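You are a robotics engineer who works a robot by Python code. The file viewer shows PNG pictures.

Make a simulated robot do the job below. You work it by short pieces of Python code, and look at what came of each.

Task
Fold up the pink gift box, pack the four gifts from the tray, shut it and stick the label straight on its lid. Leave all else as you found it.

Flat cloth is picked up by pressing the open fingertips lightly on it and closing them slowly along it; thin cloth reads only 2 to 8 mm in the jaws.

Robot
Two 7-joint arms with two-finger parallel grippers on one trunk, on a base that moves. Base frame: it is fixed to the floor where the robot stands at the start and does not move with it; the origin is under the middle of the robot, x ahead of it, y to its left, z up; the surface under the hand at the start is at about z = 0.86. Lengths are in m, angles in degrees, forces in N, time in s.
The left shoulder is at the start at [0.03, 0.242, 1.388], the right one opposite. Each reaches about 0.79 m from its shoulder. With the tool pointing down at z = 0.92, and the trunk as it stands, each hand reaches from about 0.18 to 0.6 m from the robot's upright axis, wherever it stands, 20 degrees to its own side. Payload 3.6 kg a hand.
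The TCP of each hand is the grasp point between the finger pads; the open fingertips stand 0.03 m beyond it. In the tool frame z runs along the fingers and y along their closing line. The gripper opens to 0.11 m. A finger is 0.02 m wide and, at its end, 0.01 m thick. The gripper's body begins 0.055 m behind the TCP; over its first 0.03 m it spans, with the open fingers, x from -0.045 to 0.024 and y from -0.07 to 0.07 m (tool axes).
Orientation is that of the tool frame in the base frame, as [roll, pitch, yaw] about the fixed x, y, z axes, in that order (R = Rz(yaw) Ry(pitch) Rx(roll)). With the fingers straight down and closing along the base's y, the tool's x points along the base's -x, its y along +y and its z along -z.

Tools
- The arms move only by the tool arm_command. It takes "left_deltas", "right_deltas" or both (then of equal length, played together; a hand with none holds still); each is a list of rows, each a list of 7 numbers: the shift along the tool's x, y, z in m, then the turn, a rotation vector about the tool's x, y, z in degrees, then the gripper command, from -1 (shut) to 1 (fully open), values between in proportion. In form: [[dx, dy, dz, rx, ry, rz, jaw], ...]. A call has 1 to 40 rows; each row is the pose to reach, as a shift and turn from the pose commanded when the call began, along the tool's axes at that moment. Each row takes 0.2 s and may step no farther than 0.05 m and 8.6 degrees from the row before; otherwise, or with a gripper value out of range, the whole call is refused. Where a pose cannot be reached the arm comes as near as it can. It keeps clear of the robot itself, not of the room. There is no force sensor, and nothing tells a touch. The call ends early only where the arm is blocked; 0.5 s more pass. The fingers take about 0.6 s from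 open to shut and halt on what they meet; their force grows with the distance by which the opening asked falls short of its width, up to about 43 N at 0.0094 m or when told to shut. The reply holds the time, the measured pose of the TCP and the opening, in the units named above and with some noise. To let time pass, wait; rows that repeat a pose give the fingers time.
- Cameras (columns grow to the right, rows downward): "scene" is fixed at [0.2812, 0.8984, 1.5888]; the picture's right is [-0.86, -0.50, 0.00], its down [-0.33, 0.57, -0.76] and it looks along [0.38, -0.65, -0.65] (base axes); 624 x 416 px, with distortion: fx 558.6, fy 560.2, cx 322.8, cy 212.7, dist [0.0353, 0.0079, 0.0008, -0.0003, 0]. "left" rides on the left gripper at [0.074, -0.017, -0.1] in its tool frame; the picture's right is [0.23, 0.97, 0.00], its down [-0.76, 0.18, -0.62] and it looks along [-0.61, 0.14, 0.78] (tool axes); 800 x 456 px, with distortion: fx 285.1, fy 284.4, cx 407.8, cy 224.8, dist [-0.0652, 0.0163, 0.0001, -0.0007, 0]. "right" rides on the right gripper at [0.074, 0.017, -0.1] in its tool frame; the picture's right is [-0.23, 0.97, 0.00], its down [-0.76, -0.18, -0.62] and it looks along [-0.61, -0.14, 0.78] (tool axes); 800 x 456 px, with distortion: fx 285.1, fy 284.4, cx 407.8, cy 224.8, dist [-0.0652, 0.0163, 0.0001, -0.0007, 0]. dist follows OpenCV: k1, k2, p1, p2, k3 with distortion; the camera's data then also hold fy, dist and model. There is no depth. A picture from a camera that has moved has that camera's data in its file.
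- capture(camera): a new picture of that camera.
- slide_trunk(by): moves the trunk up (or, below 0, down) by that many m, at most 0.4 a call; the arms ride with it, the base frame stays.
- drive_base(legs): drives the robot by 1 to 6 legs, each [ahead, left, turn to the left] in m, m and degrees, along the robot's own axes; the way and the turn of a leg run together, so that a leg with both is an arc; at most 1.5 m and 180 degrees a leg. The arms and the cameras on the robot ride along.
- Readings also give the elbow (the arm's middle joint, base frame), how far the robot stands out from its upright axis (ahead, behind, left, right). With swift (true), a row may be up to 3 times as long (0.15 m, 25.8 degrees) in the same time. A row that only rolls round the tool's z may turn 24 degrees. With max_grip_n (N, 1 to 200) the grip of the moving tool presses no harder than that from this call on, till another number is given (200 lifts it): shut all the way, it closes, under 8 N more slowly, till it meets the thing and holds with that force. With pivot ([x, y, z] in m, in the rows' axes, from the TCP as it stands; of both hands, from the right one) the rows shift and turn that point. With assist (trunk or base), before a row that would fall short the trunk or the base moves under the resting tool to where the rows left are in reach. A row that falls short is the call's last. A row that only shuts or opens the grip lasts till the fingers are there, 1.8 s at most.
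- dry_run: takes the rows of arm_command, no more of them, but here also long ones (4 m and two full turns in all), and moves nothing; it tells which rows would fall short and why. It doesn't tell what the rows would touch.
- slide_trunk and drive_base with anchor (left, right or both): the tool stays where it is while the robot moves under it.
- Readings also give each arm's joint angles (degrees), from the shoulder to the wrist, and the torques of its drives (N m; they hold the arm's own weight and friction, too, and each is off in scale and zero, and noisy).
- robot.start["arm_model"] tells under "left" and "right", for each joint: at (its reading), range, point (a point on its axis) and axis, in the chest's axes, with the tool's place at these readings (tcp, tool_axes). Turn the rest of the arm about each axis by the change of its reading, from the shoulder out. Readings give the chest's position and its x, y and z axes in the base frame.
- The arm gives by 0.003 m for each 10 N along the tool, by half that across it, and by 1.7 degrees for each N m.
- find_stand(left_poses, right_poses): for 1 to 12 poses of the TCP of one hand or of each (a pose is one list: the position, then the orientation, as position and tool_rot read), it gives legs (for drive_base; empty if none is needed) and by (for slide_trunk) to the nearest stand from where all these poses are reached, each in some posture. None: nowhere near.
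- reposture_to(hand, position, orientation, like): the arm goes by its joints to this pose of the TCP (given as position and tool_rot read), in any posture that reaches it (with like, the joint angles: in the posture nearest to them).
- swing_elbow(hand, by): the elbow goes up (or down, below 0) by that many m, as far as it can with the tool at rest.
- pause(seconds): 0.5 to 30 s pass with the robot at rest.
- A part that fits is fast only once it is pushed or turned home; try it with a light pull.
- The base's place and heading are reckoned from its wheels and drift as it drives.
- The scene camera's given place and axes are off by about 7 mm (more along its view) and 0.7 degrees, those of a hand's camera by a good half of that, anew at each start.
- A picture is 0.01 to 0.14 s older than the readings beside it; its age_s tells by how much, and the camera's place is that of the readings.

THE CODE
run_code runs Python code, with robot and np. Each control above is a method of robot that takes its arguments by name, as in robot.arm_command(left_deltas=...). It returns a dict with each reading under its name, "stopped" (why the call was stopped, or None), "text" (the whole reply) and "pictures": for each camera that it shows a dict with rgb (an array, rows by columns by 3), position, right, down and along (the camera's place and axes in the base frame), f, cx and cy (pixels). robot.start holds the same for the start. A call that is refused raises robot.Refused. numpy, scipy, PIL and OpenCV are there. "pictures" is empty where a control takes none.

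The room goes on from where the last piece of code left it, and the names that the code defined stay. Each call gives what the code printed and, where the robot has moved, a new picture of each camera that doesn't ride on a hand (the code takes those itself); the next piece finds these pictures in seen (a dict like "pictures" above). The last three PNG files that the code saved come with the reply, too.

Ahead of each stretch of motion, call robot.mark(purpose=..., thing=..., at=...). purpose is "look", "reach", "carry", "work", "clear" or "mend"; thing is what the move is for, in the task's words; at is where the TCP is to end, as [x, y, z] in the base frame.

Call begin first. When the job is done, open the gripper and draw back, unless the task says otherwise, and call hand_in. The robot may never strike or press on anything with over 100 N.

Request:
begin()

```text
The code runs in /workdir/runs/start0.
time_s: 0.0
left_position: [0.3479, 0.0075, 1.0586]
left_tool_rot: [179.9, 0.0, -180.0]
left_opening: 0.11
left_joint angles: [51.6, 12.5, -71.9, 103.2, 100.8, -131.6, 127.6]
left_joint torques: [11.36, -0.88, 6.36, 2.72, 0.03, 0.05, -0.18]
left_elbow: [0.2746, 0.2794, 1.1953]
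right_position: [0.3551, -0.3148, 0.9949]
right_tool_rot: [179.9, 0.0, -180.0]
right_opening: 0.1099
right_joint angles: [9.8, -6.1, 18.8, 110.7, 102.3, 157.6, 89.5]
right_joint torques: [7.42, 1.06, -0.94, 5.59, -0.01, -0.04, -0.09]
right_elbow: [0.1018, -0.2179, 1.0836]
trunk travel left (down, up): [-0.502, 0.261]
robot x, y, heading: [-0.0019, 0.0006, 0.1]
stands out: [0.408, 0.283, 0.341, 0.385]
chest position: [0.0111, 0.0002, 1.3882]
chest axes: [[0.9996, 0.0, -0.0274], [0.0, 1.0, 0.0001], [0.0274, -0.0001, 0.9996]]
at 0 s; pictures: scene
```

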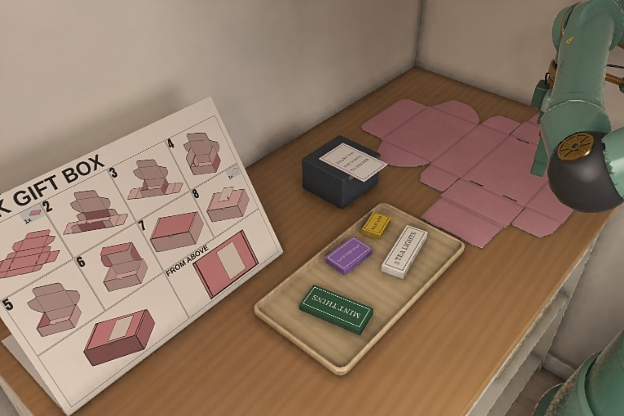

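```python
import numpy as np, cv2, json
from PIL import Image
print(robot.start.keys())
for k,v in robot.start.items():
    if k not in('pictures',): print(k, v if k!='text' else '')
P={}
for c in ['scene','left','right']:
    r=robot.capture(camera=c)
    p=r['pictures'][c]
    P[c]=p
    print(c,{k:v for k,v in p.items() if k!='rgb'})
    im=Image.fromarray(p['rgb'])
    im=im.resize((im.width*2,im.height*2),Image.LANCZOS)
    im.save(f'{c}0.png')
```

```text
dict_keys(['stopped', 'text', 'time_s', 'left_position', 'left_tool_rot', 'left_opening', 'left_joint angles', 'left_joint torques', 'left_elbow', 'right_position', 'right_tool_rot', 'right_opening', 'right_joint angles', 'right_joint torques', 'right_elbow', 'trunk travel left (down, up)', 'robot x, y, heading', 'stands out', 'chest position', 'chest axes', 'pictures', 'arm_model'])
stopped None
text 
time_s 0.0
left_position [0.3479, 0.0075, 1.0586]
left_tool_rot [179.9, 0.0, -180.0]
left_opening 0.11
left_joint angles [51.6, 12.5, -71.9, 103.2, 100.8, -131.6, 127.6]
left_joint torques [11.36, -0.88, 6.36, 2.72, 0.03, 0.05, -0.18]
left_elbow [0.2746, 0.2794, 1.1953]
right_position [0.3551, -0.3148, 0.9949]
right_tool_rot [179.9, 0.0, -180.0]
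right_opening 0.1099
right_joint angles [9.8, -6.1, 18.8, 110.7, 102.3, 157.6, 89.5]
right_joint torques [7.42, 1.06, -0.94, 5.59, -0.01, -0.04, -0.09]
right_elbow [0.1018, -0.2179, 1.0836]
trunk travel left (down, up) [-0.502, 0.261]
robot x, y, heading [-0.0019, 0.0006, 0.1]
stands out [0.408, 0.283, 0.341, 0.385]
chest position [0.0111, 0.0002, 1.3882]
chest axes [[0.9996, 0.0, -0.0274], [0.0, 1.0, 0.0001], [0.0274, -0.0001, 0.9996]]
arm_model {'left': {'at': [51.58, 12.49, -71.89, 103.23, 100.85, -131.59, 127.61], 'range': [[-66.0, 170.0], [-23.0, 147.0], [-147.0, 147.0], [2.0, 144.0], [-164.0, 164.0], [-164.0, 164.0], [-172.0, 172.0]], 'point': [[0.0195, 0.1738, 0.0002], [0.0195, 0.2418, 0.0002], [0.0911, 0.262, -0.0565], [0.2686, 0.2822, -0.1856], [0.3083, 0.1943, -0.1788], [0.3415, 0.0077, -0.1295], [0.343, 0.0078, -0.1845]], 'axis': [[0.0, -1.0, 0.0001], [0.6211, 0.0, 0.7837], [-0.7652, -0.2163, 0.6064], [-0.5377, -0.3035, -0.7866], [-0.1696, 0.9528, -0.2517], [-0.6996, 0.5277, 0.4818], [-0.0269, -0.0005, 0.9996]], 'slides': [False, False, False, False, False, False, False], 'tcp': [0.3466, 0.0078, -0.3195], 'tool_axes': [[-0.9996, -0.0008, -0.0269], [-0.0008, 1.0, 0.0005], [0.0269, 0.0005, -0.9996]]}, 'right': {'at': [9.79, -6.15, 18.77, 110.69, 102.26, 157.57, 89.54], 'range': [[-66.0, 170.0], [-23.0, 147.0], [-147.0, 147.0], [2.0, 144.0], [-164.0, 164.0], [-164.0, 164.0], [-172.0, 172.0]], 'point': [[0.0195, -0.1736, 0.0003], [0.0195, -0.2416, 0.0003], [0.0354, -0.2316, -0.0914], [0.0998, -0.2176, -0.3017], [0.1895, -0.249, -0.2842], [0.3498, -0.315, -0.1931], [0.3513, -0.315, -0.248]], 'axis': [[0.0, -1.0, 0.0001], [-0.9854, 0.0, -0.1705], [0.1695, 0.107, -0.9797], [-0.2998, -0.9414, -0.1547], [0.8184, -0.3371, 0.4654], [0.8793, -0.0065, -0.4762], [0.0275, 0.0005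, -0.9996]], 'slides': [False, False, False, False, False, False, False], 'tcp': [0.355, -0.3149, -0.383], 'tool_axes': [[-0.9996, -0.0003, -0.0275], [-0.0003, 1.0, 0.0005], [0.0275, 0.0005, -0.9996]]}}
scene {'position': array([0.2812, 0.8984, 1.5888]), 'right': array([-0.8645, -0.5026,  0.    ]), 'down': array([-0.3287,  0.5654, -0.7565]), 'along': array([ 0.3802, -0.654 , -0.654 ]), 'f': 558.6, 'cx': 322.8, 'cy': 212.7, 'fy': 560.2, 'dist': array([ 0.0353,  0.0079,  0.0008, -0.0003,  0.    ]), 'model': 'radial', 'age_s': 0.074}
left {'position': array([ 0.275 , -0.0095,  1.1596]), 'right': array([-2.272e-01,  9.739e-01,  7.000e-04]), 'down': array([0.7624, 0.1774, 0.6223]), 'along': array([ 0.6059,  0.1419, -0.7828]), 'f': 285.1, 'cx': 407.8, 'cy': 224.8, 'fy': 284.4, 'dist': array([-0.0652,  0.0163,  0.0001, -0.0007,  0.    ]), 'model': 'radial', 'age_s': 0.024}
right {'position': array([ 0.2818, -0.2972,  1.0947]), 'right': array([0.2274, 0.9738, 0.0018]), 'down': array([ 0.7613, -0.1788,  0.6231]), 'along': array([ 0.6072, -0.1403, -0.7821]), 'f': 285.1, 'cx': 407.8, 'cy': 224.8, 'fy': 284.4, 'dist': array([-0.0652,  0.0163,  0.0001, -0.0007,  0.    ]), 'model': 'radial', 'age_s': 0.041}
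at 0 s; pictures: scene0.png, left0.png, right0.png
```

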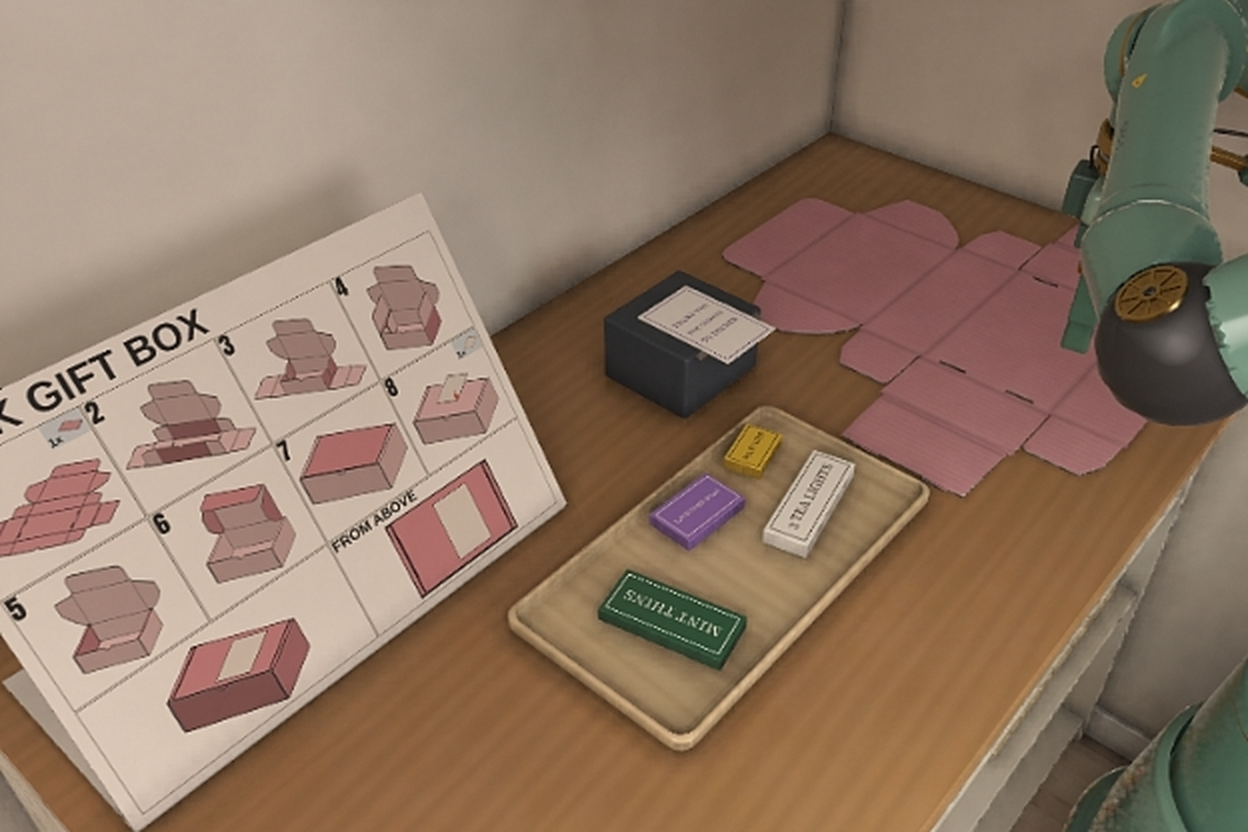

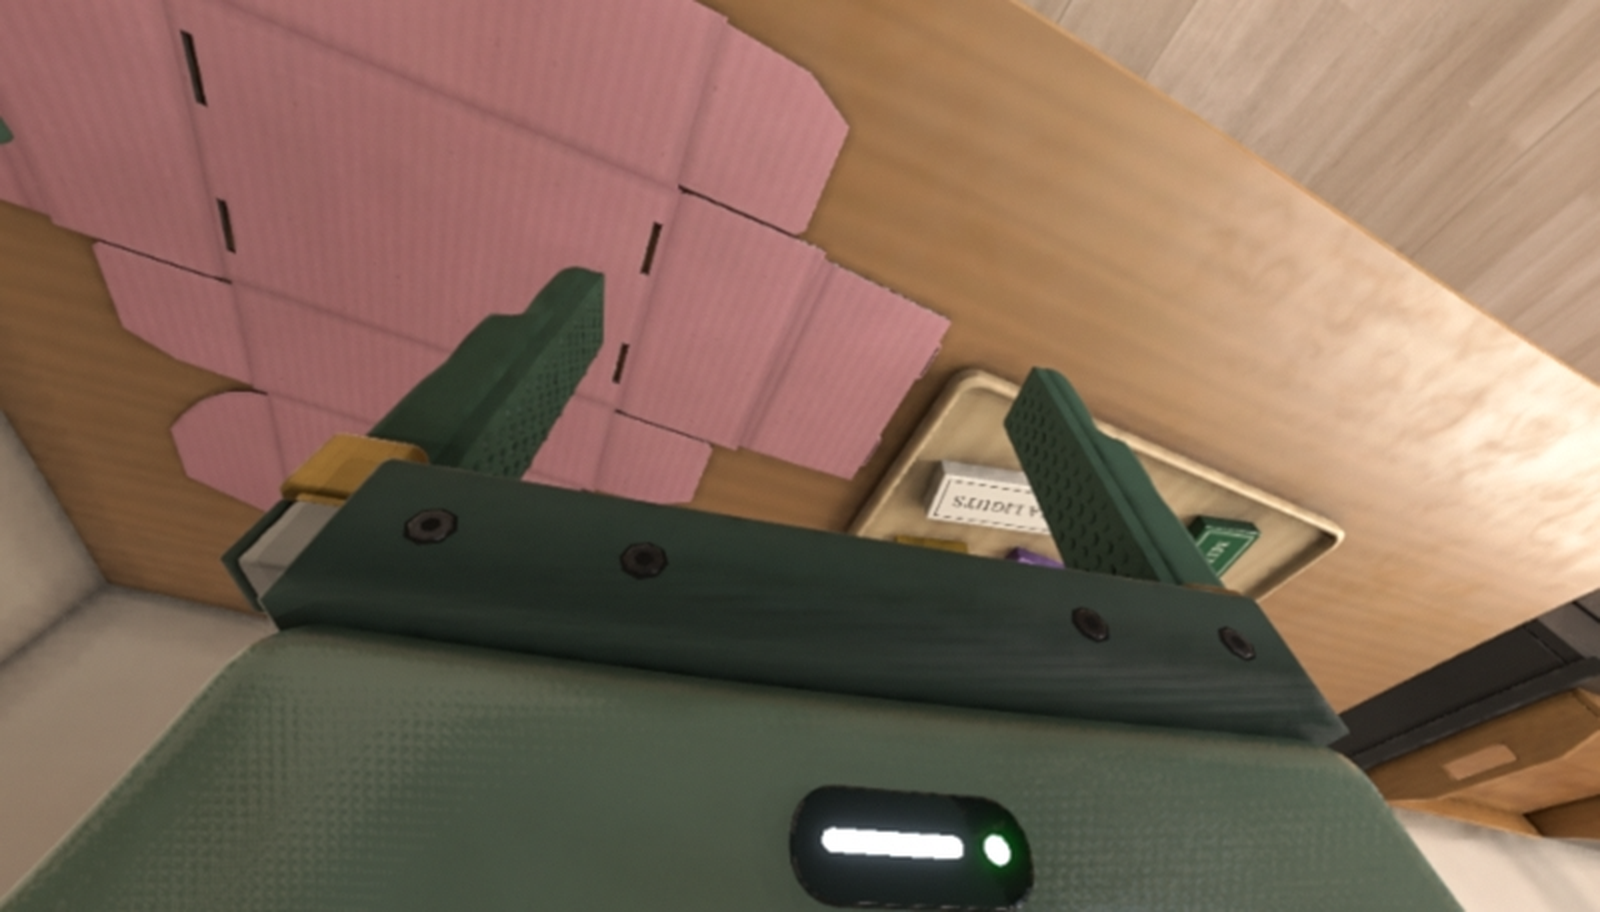

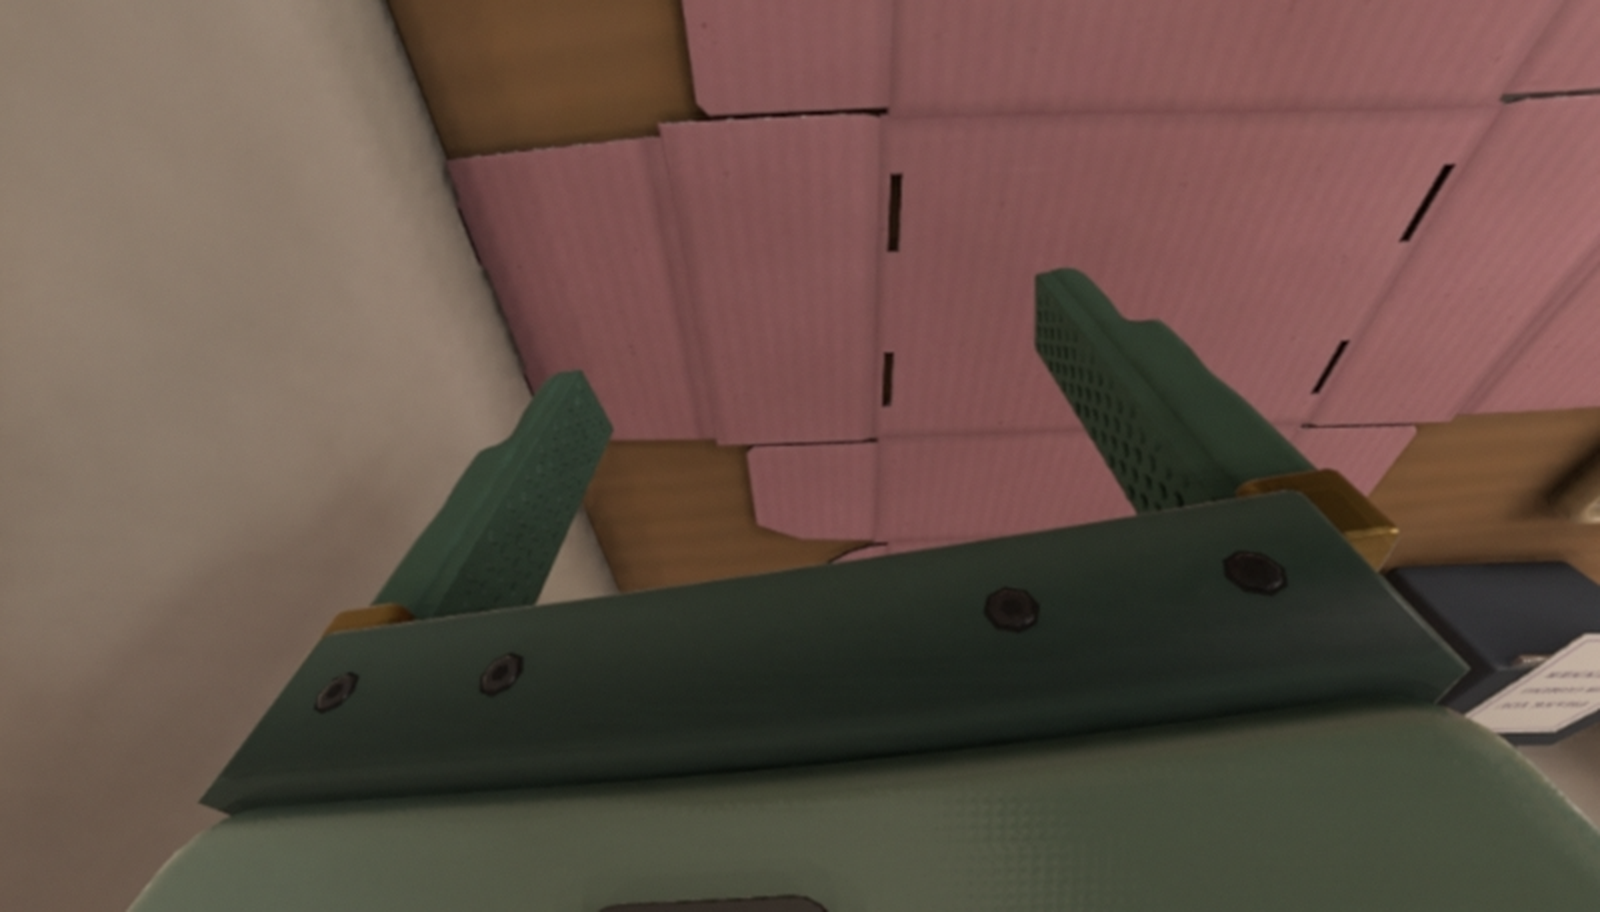

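```python
from scipy.spatial.transform import Rotation as Rot
def camR(p): return np.array([p['right'],p['down'],p['along']],float)
def camK(p): return np.array([[p['f'],0,p['cx']],[0,p['fy'],p['cy']],[0,0,1.]])
def proj(p,X):
    X=np.asarray(X,float); sh=X.shape[:-1]
    Xc=(X.reshape(-1,3)-p['position'])@camR(p).T
    z=np.maximum(Xc[:,2],1e-6)
    x=Xc[:,0]/z;y=Xc[:,1]/z
    k1,k2,p1,p2,k3=p['dist']
    r2=x*x+y*y; rad=1+k1*r2+k2*r2*r2+k3*r2**3
    xd=x*rad+2*p1*x*y+p2*(r2+2*x*x); yd=y*rad+p1*(r2+2*y*y)+2*p2*x*y
    uv=np.stack([p['f']*xd+p['cx'],p['fy']*yd+p['cy']],-1)
    uv[Xc[:,2]<=1e-3]=-1e4
    return uv.reshape(sh+(2,))
def ray(p,uv):
    uv=np.asarray(uv,float).reshape(-1,1,2)
    n=cv2.undistortPointsIter(uv,camK(p),np.array(p['dist'],float),None,None,(cv2.TERM_CRITERIA_COUNT|cv2.TERM_CRITERIA_EPS,100,1e-9)).reshape(-1,2)
    d=np.c_[n,np.ones(len(n))]@camR(p)
    return d/np.linalg.norm(d,axis=1,keepdims=True)
def unproj(p,uv,z):
    d=ray(p,uv); t=(z-p['position'][2])/d[:,2]
    return p['position']+d*t[:,None]
def tri(obs):
    A=np.zeros((3,3));b=np.zeros(3)
    for p,uv in obs:
        d=ray(p,uv)[0]; M=np.eye(3)-np.outer(d,d); A+=M;b+=M@p['position']
    X=np.linalg.solve(A,b)
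    return X,[np.round(proj(p,X)-np.array(uv),1) for p,uv in obs]
def capavg(c,n=4):
    ims=[]
    for i in range(n):
        p=robot.capture(camera=c)['pictures'][c]; ims.append(p['rgb'].astype(float))
    p=dict(p); p['rgb']=np.clip(np.mean(ims,0),0,255).astype(np.uint8)
    return p
def ortho(p,z,xr,yr,res=0.0007,name=None,grid=0.05):
    # picture up = +x, picture left = +y
    xs=np.arange(xr[1],xr[0],-res); ys=np.arange(yr[1],yr[0],-res)
    Y,X=np.meshgrid(ys,xs)
    uv=proj(p,np.stack([X,Y,np.full_like(X,z)],-1)).astype(np.float32)
    im=cv2.remap(p['rgb'],uv[...,0],uv[...,1],cv2.INTER_CUBIC)
    if grid:
        ov=im.copy()
        for gx in np.arange(np.ceil(xr[0]/grid)*grid,xr[1],grid):
            r=int(round((xr[1]-gx)/res)); cv2.line(ov,(0,r),(im.shape[1],r),(0,255,255),1)
            cv2.putText(im,f'{gx:.2f}',(2,r-2),0,0.45,(255,255,0),1);cv2.putText(ov,f'{gx:.2f}',(2,r-2),0,0.45,(255,255,0),1)
        for gy in np.arange(np.ceil(yr[0]/grid)*grid,yr[1],grid):
            c=int(round((yr[1]-gy)/res)); cv2.line(ov,(c,0),(c,im.shape[0]),(0,255,255),1)
            cv2.putText(im,f'{gy:.2f}',(c+2,12),0,0.45,(255,255,0),1);cv2.putText(ov,f'{gy:.2f}',(c+2,12),0,0.45,(255,255,0),1)
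        im=(0.75*im+0.25*ov).astype(np.uint8)
    if name: Image.fromarray(im).save(name)
    return im
def crop(p,box,s,name):
    im=Image.fromarray(p['rgb']).crop(box); im=im.resize((int(im.width*s),int(im.height*s)),Image.BICUBIC); im.save(name)
P={c:capavg(c,6) for c in ['scene','left','right']}
P0=dict(P)
crop(P['scene'],(0,90,300,416),4.5,'card.png')
ortho(P['scene'],0.86,(0.15,0.9),(-0.55,0.65),0.0008,'oscene.png')
a=ortho(P['left'],0.86,(0.15,0.75),(-0.55,0.25),0.0008)
b=ortho(P['right'],0.86,(0.15,0.75),(-0.55,0.25),0.0008)
Image.fromarray(np.vstack([a,b])).save('ohand.png')
```

```text
at 0 s; pictures: card.png, oscene.png, ohand.png
```

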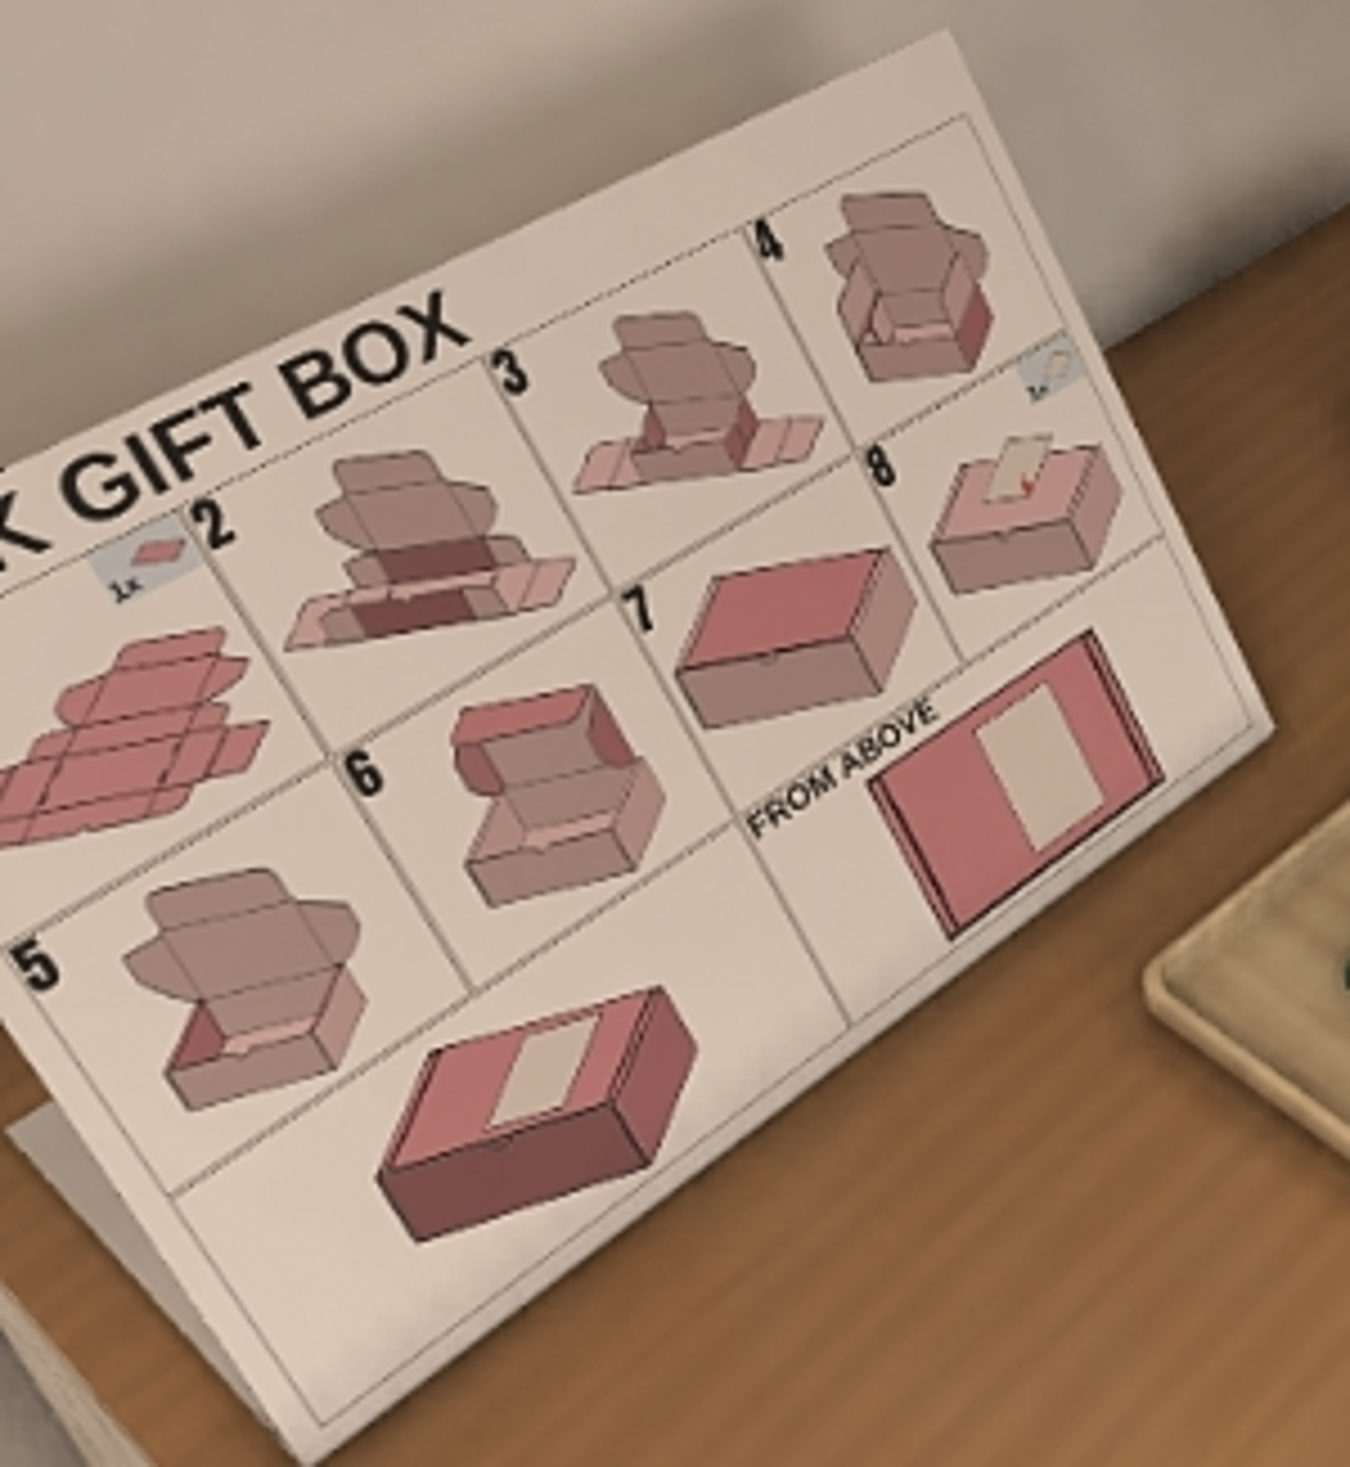

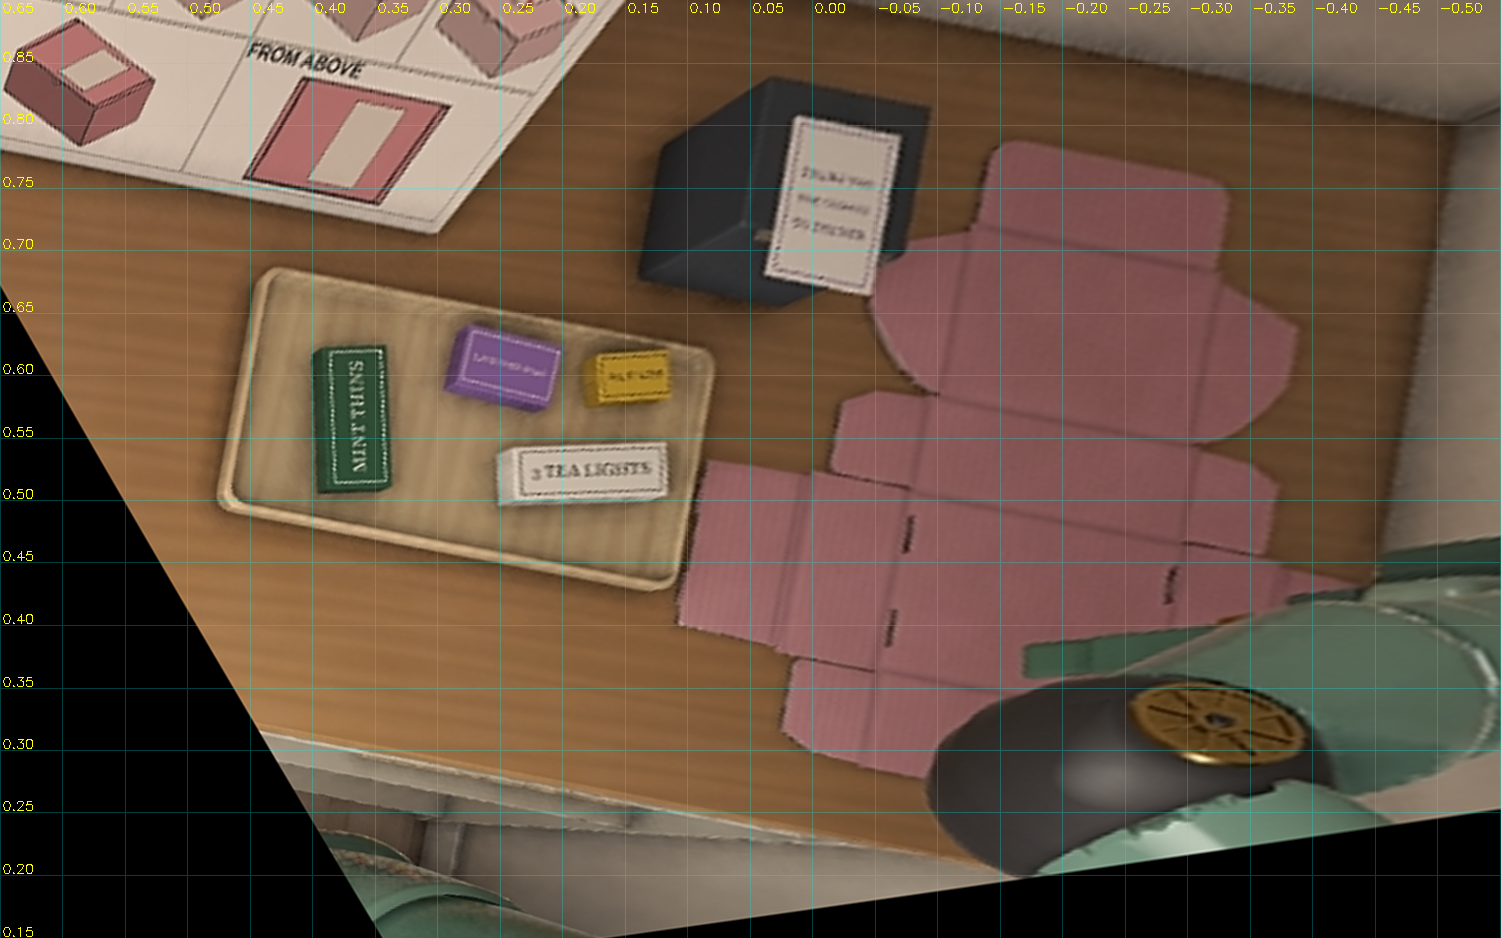

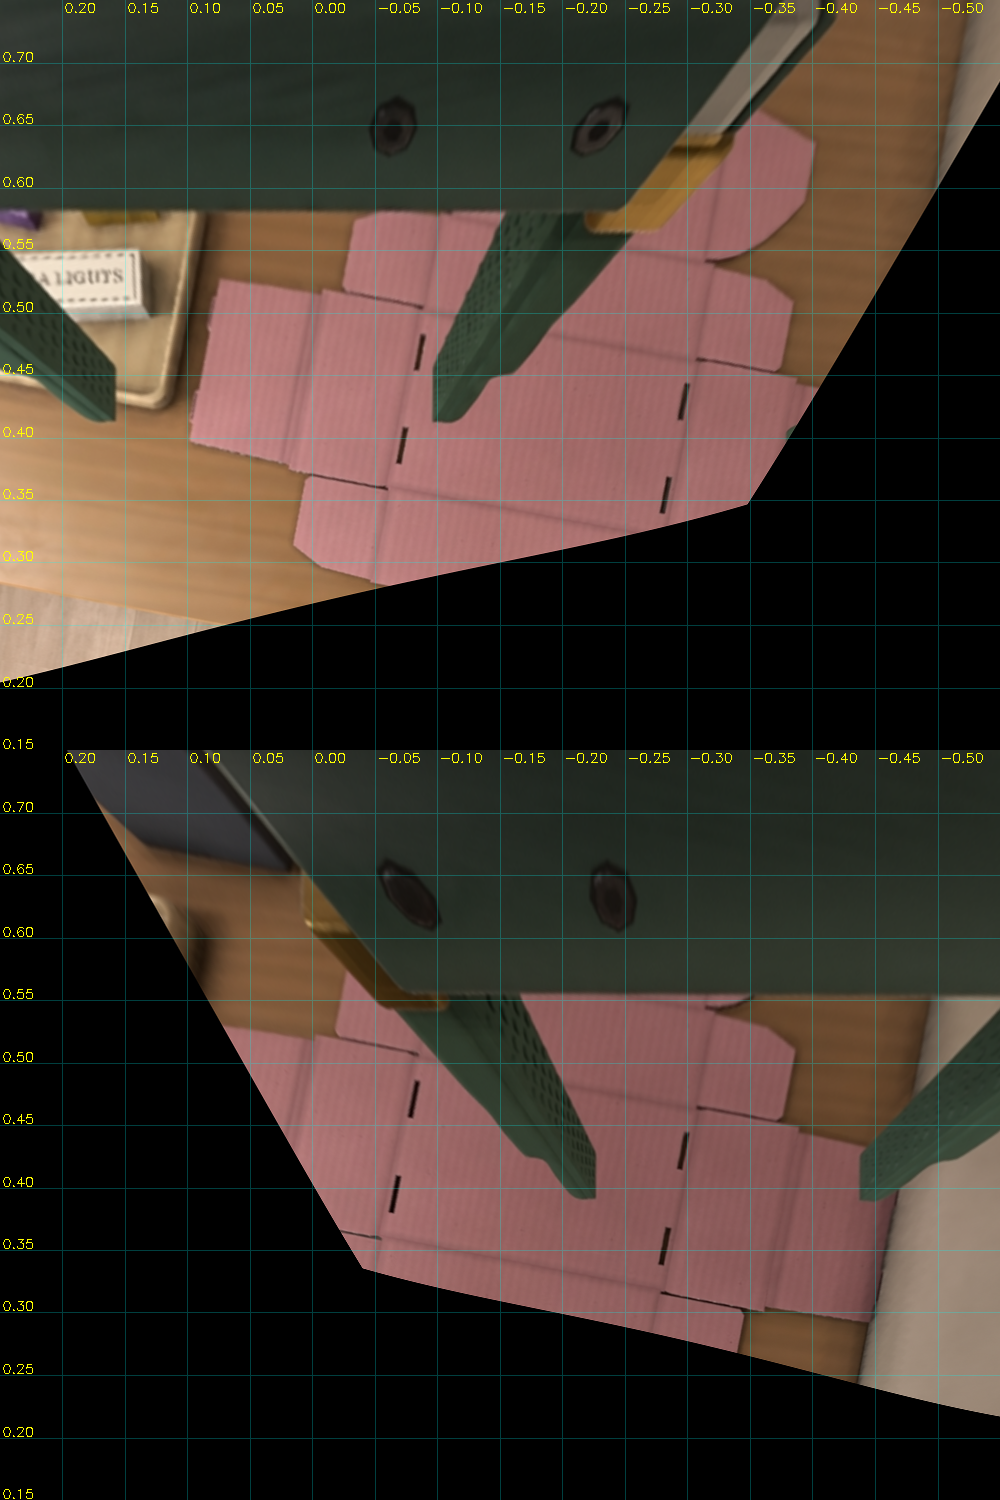

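```python
p=P['scene']
# rectify card
src=np.array([[965,113],[1250,722],[322,1425],[-120,660]],np.float32)/4.5+np.array([0,90],np.float32)
# refine the off-screen corner by line intersection
def inter(a,b,c,d):
    l1=np.cross(np.r_[a,1],np.r_[b,1]);l2=np.cross(np.r_[c,1],np.r_[d,1]);x=np.cross(l1,l2);return x[:2]/x[2]
c4=inter([965,113],[185,508],[322,1425],[8,945])
src[3]=c4/4.5+np.array([0,90])
dst=np.array([[1560,40],[1560,1100],[40,1100],[40,40]],np.float32)
H=cv2.getPerspectiveTransform(src-0.5,dst)
Image.fromarray(cv2.warpPerspective(p['rgb'],H,(1600,1140),flags=cv2.INTER_LANCZOS4)).save('card.png')
crop(P['left'],(0,0,500,280),3.2,'l.png')
crop(P['right'],(200,0,800,320),2.7,'r.png')
```

```text
at 0 s; pictures: card.png, l.png, r.png
```

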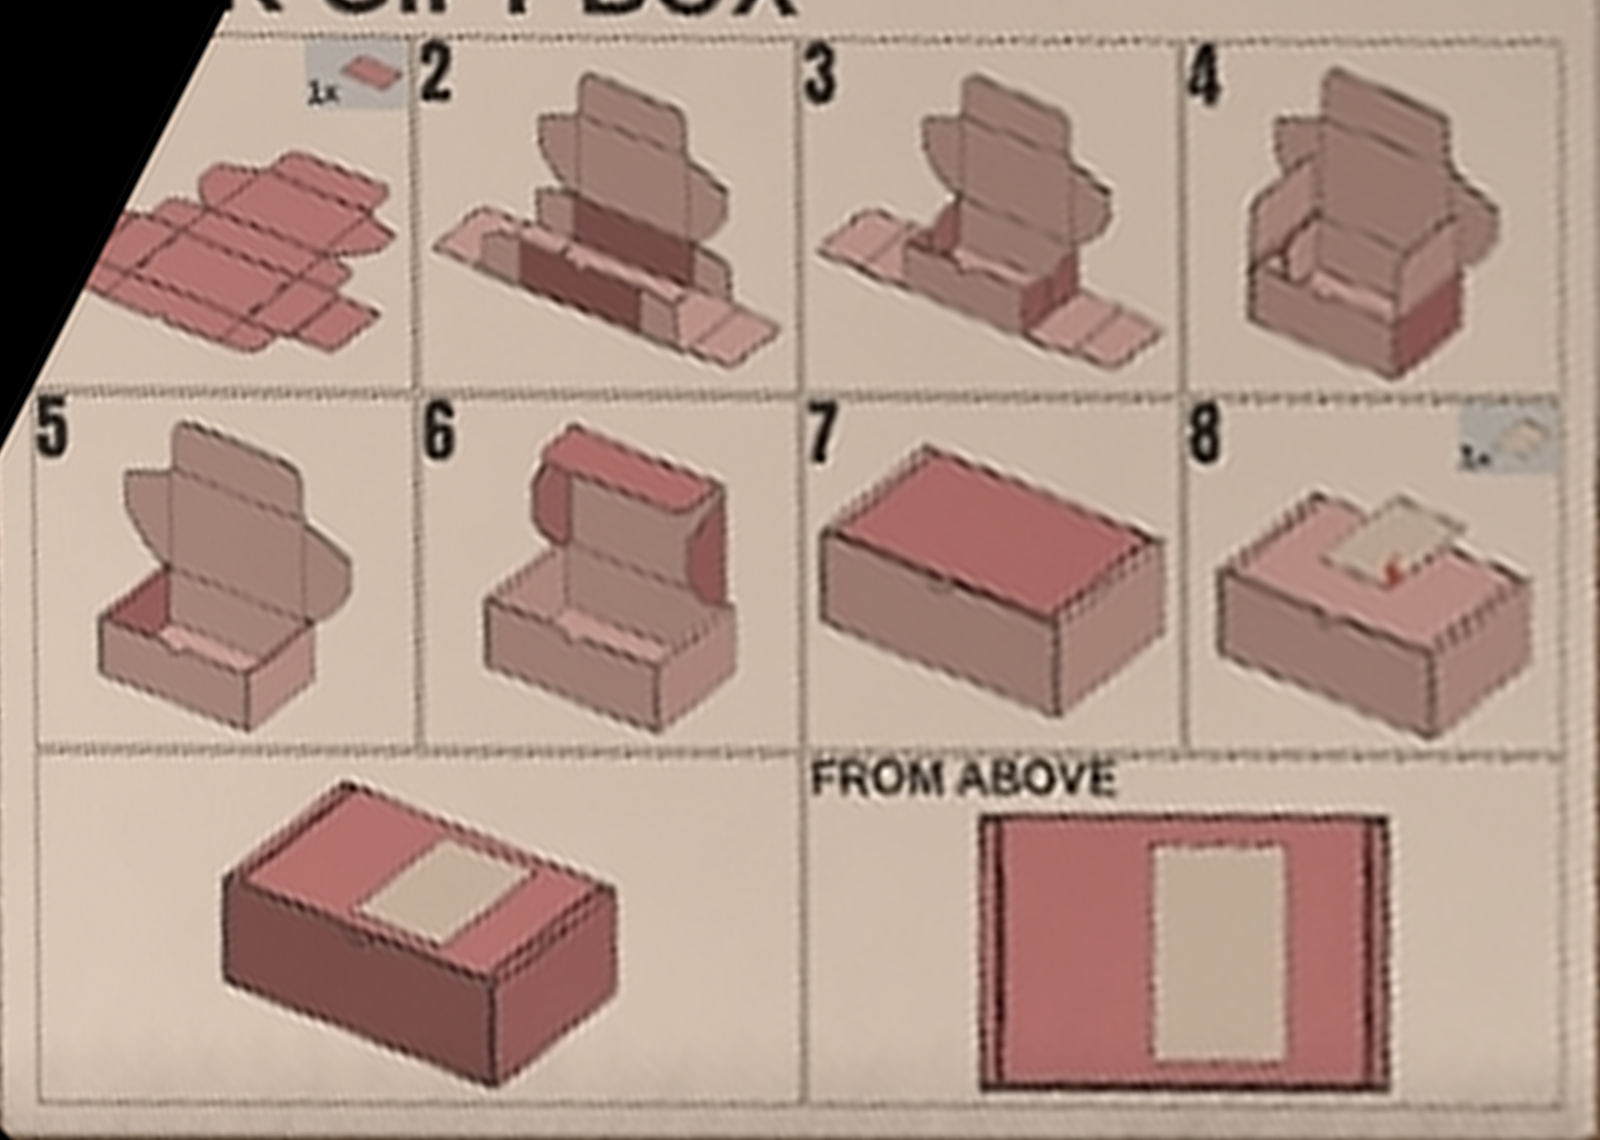

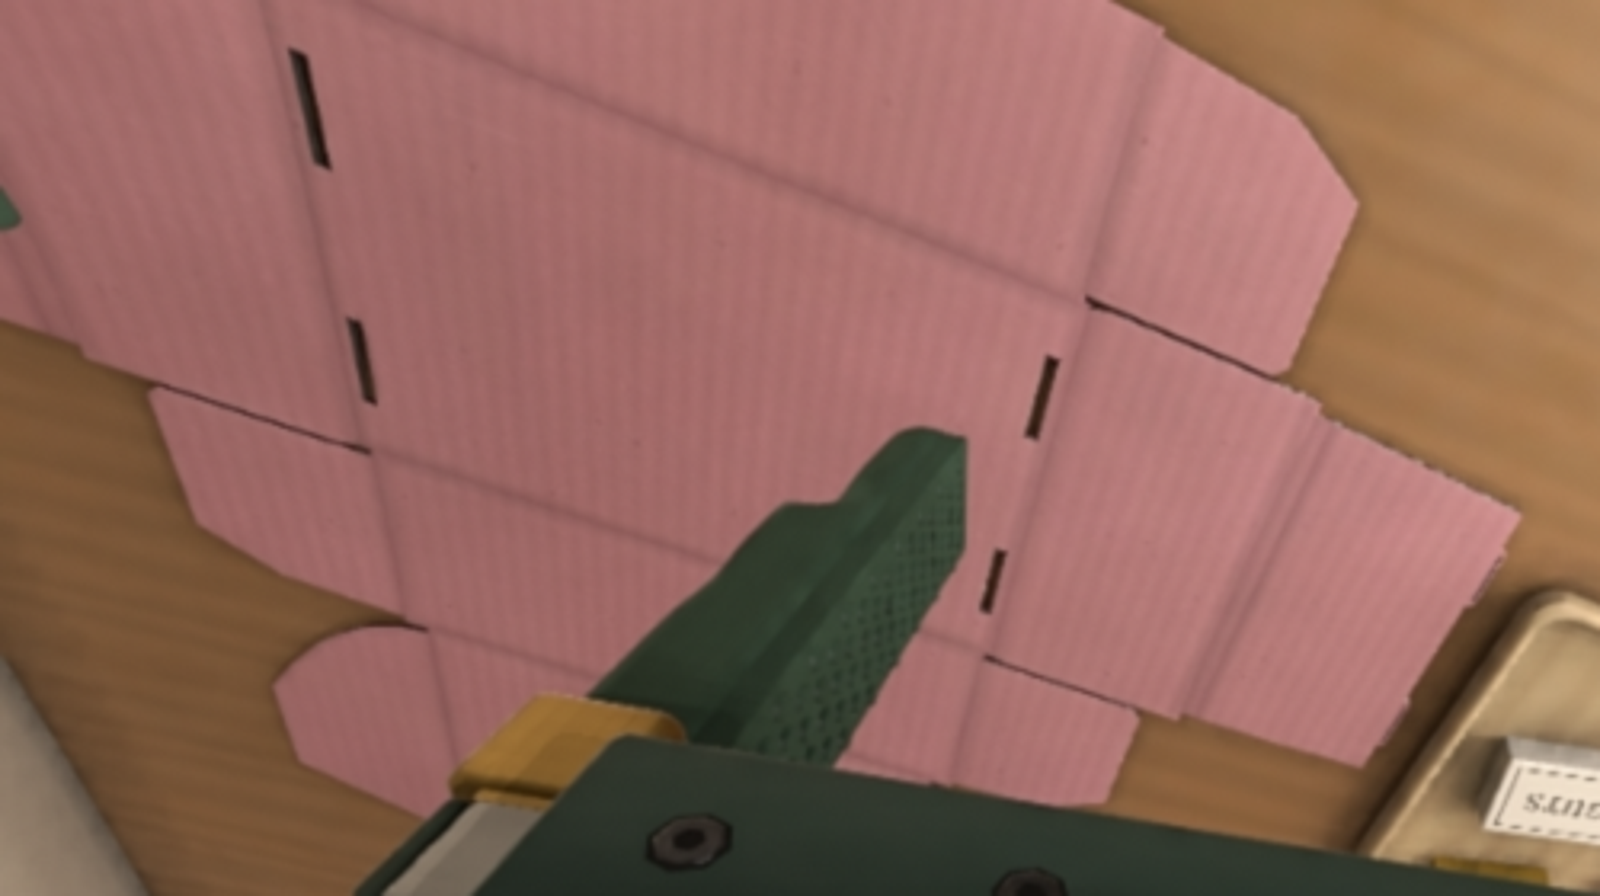

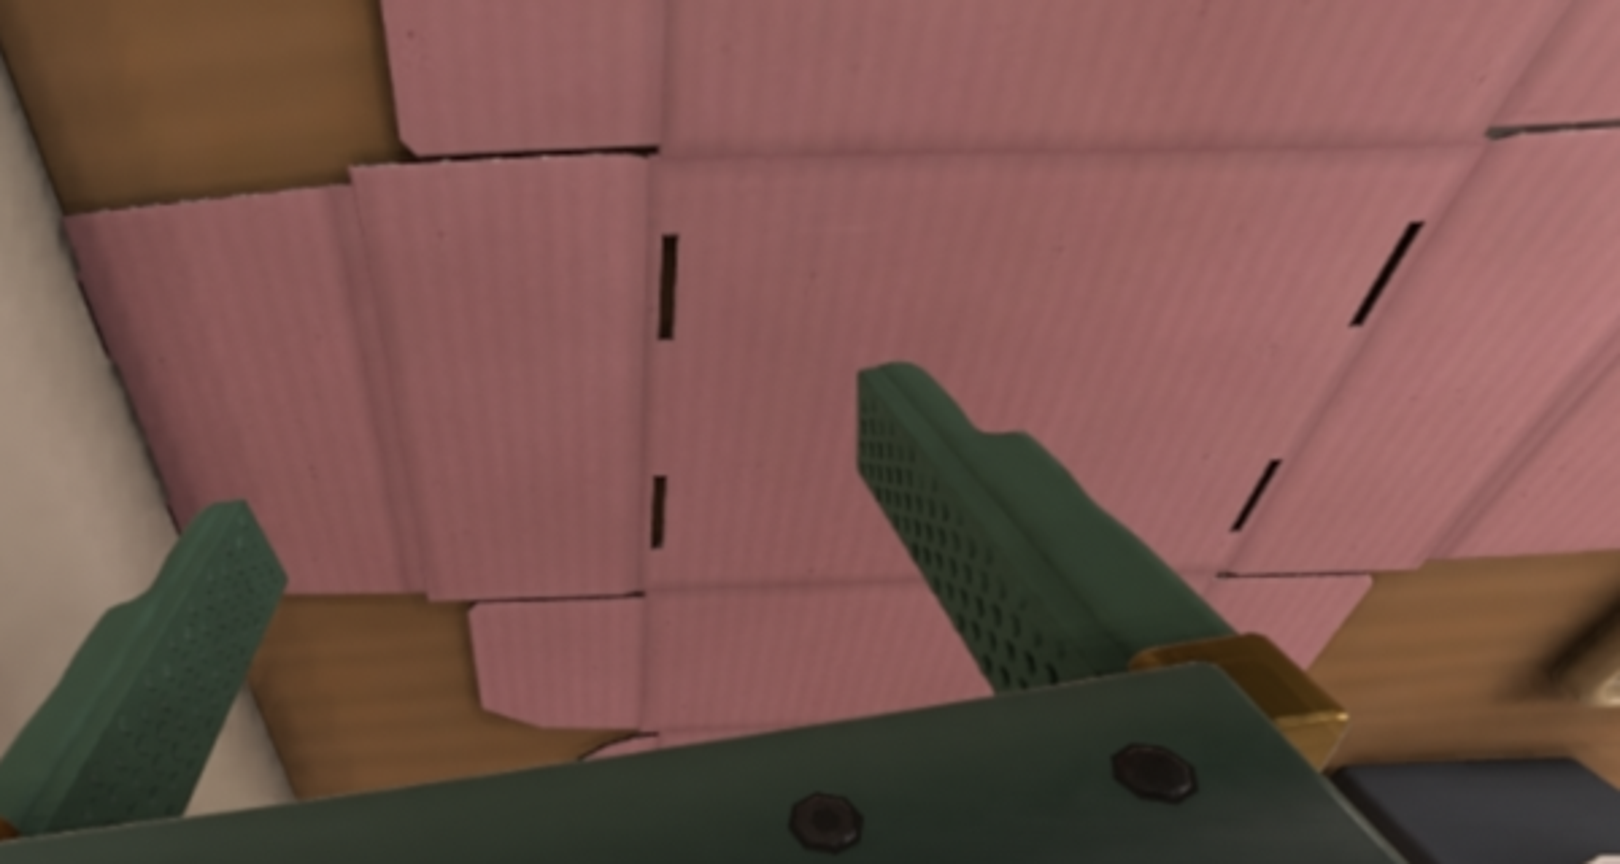

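```python
def L(u,v): return (u/3.2-0.5,v/3.2-0.5)
def Rr(u,v): return (200+u/2.7-0.5,v/2.7-0.5)
pairs={'RF1':(L(298,51),Rr(670,235)),'RF2':(L(322,167),Rr(666,339)),'RB1':(L(354,320),Rr(660,477)),'RB2':(L(370,403),Rr(657,547)),
'LF1':(L(1052,358),Rr(1417,223)),'LF2':(L(1032,438),Rr(1356,325)),'LB1':(L(1001,551),Rr(1276,461)),'LB2':(L(986,611),Rr(1236,530)),
'cLF':(L(1087,299),Rr(1488,133)),'cLB':(L(985,658),Rr(1218,575)),'cRB':(L(370,451),Rr(644,594))}
T={}
for k,(a,b) in pairs.items():
    X,e=tri([(P['left'],a),(P['right'],b)]);T[k]=X;print(k,X.round(4),e,proj(P['scene'],X).round(1))
crop(P['scene'],(340,80,620,260),5.5,'s.png')
crop(P['scene'],(240,120,480,390),5.5,'s2.png')
```

```text
RF1 [ 0.3389 -0.2786  0.8606] [array([-0.2, -0.7]), array([0.1, 0.8])] [563.  153.4]
RF2 [ 0.3682 -0.2843  0.8609] [array([-0. , -0.4]), array([0.1, 0.5])] [550.3 148.3]
RB1 [ 0.4146 -0.2934  0.8607] [array([-0.1,  0.3]), array([-0. , -0.3])] [530.7 140.8]
RB2 [ 0.4432 -0.2989  0.8608] [array([-0. ,  0.1]), array([ 0. , -0.1])] [519.  136.3]
LF1 [ 0.3781 -0.068   0.8653] [array([-0. ,  0.2]), array([ 0. , -0.2])] [520.2 197.5]
LF2 [ 0.4066 -0.073   0.8645] [array([-0.1,  0.4]), array([ 0. , -0.4])] [506.9 192.1]
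LB1 [ 0.4527 -0.082   0.8642] [array([-0.2,  0.6]), array([-0. , -0.7])] [486.3 183. ]
LB2 [ 0.4807 -0.0872  0.8637] [array([-0.3,  0.8]), array([-0., -1.])] [474.1 177.8]
cLF [ 0.358  -0.0589  0.8644] [array([-0. ,  0.2]), array([ 0. , -0.1])] [528.9 203.6]
cLB [ 0.5028 -0.0872  0.8633] [array([-0.1,  0.4]), array([-0. , -0.5])] [464.1 174.8]
cRB [ 0.4633 -0.307   0.8602] [array([-0.2,  0.6]), array([-0. , -0.7])] [511.4 132.5]
at 0 s; pictures: s.png, s2.png
```

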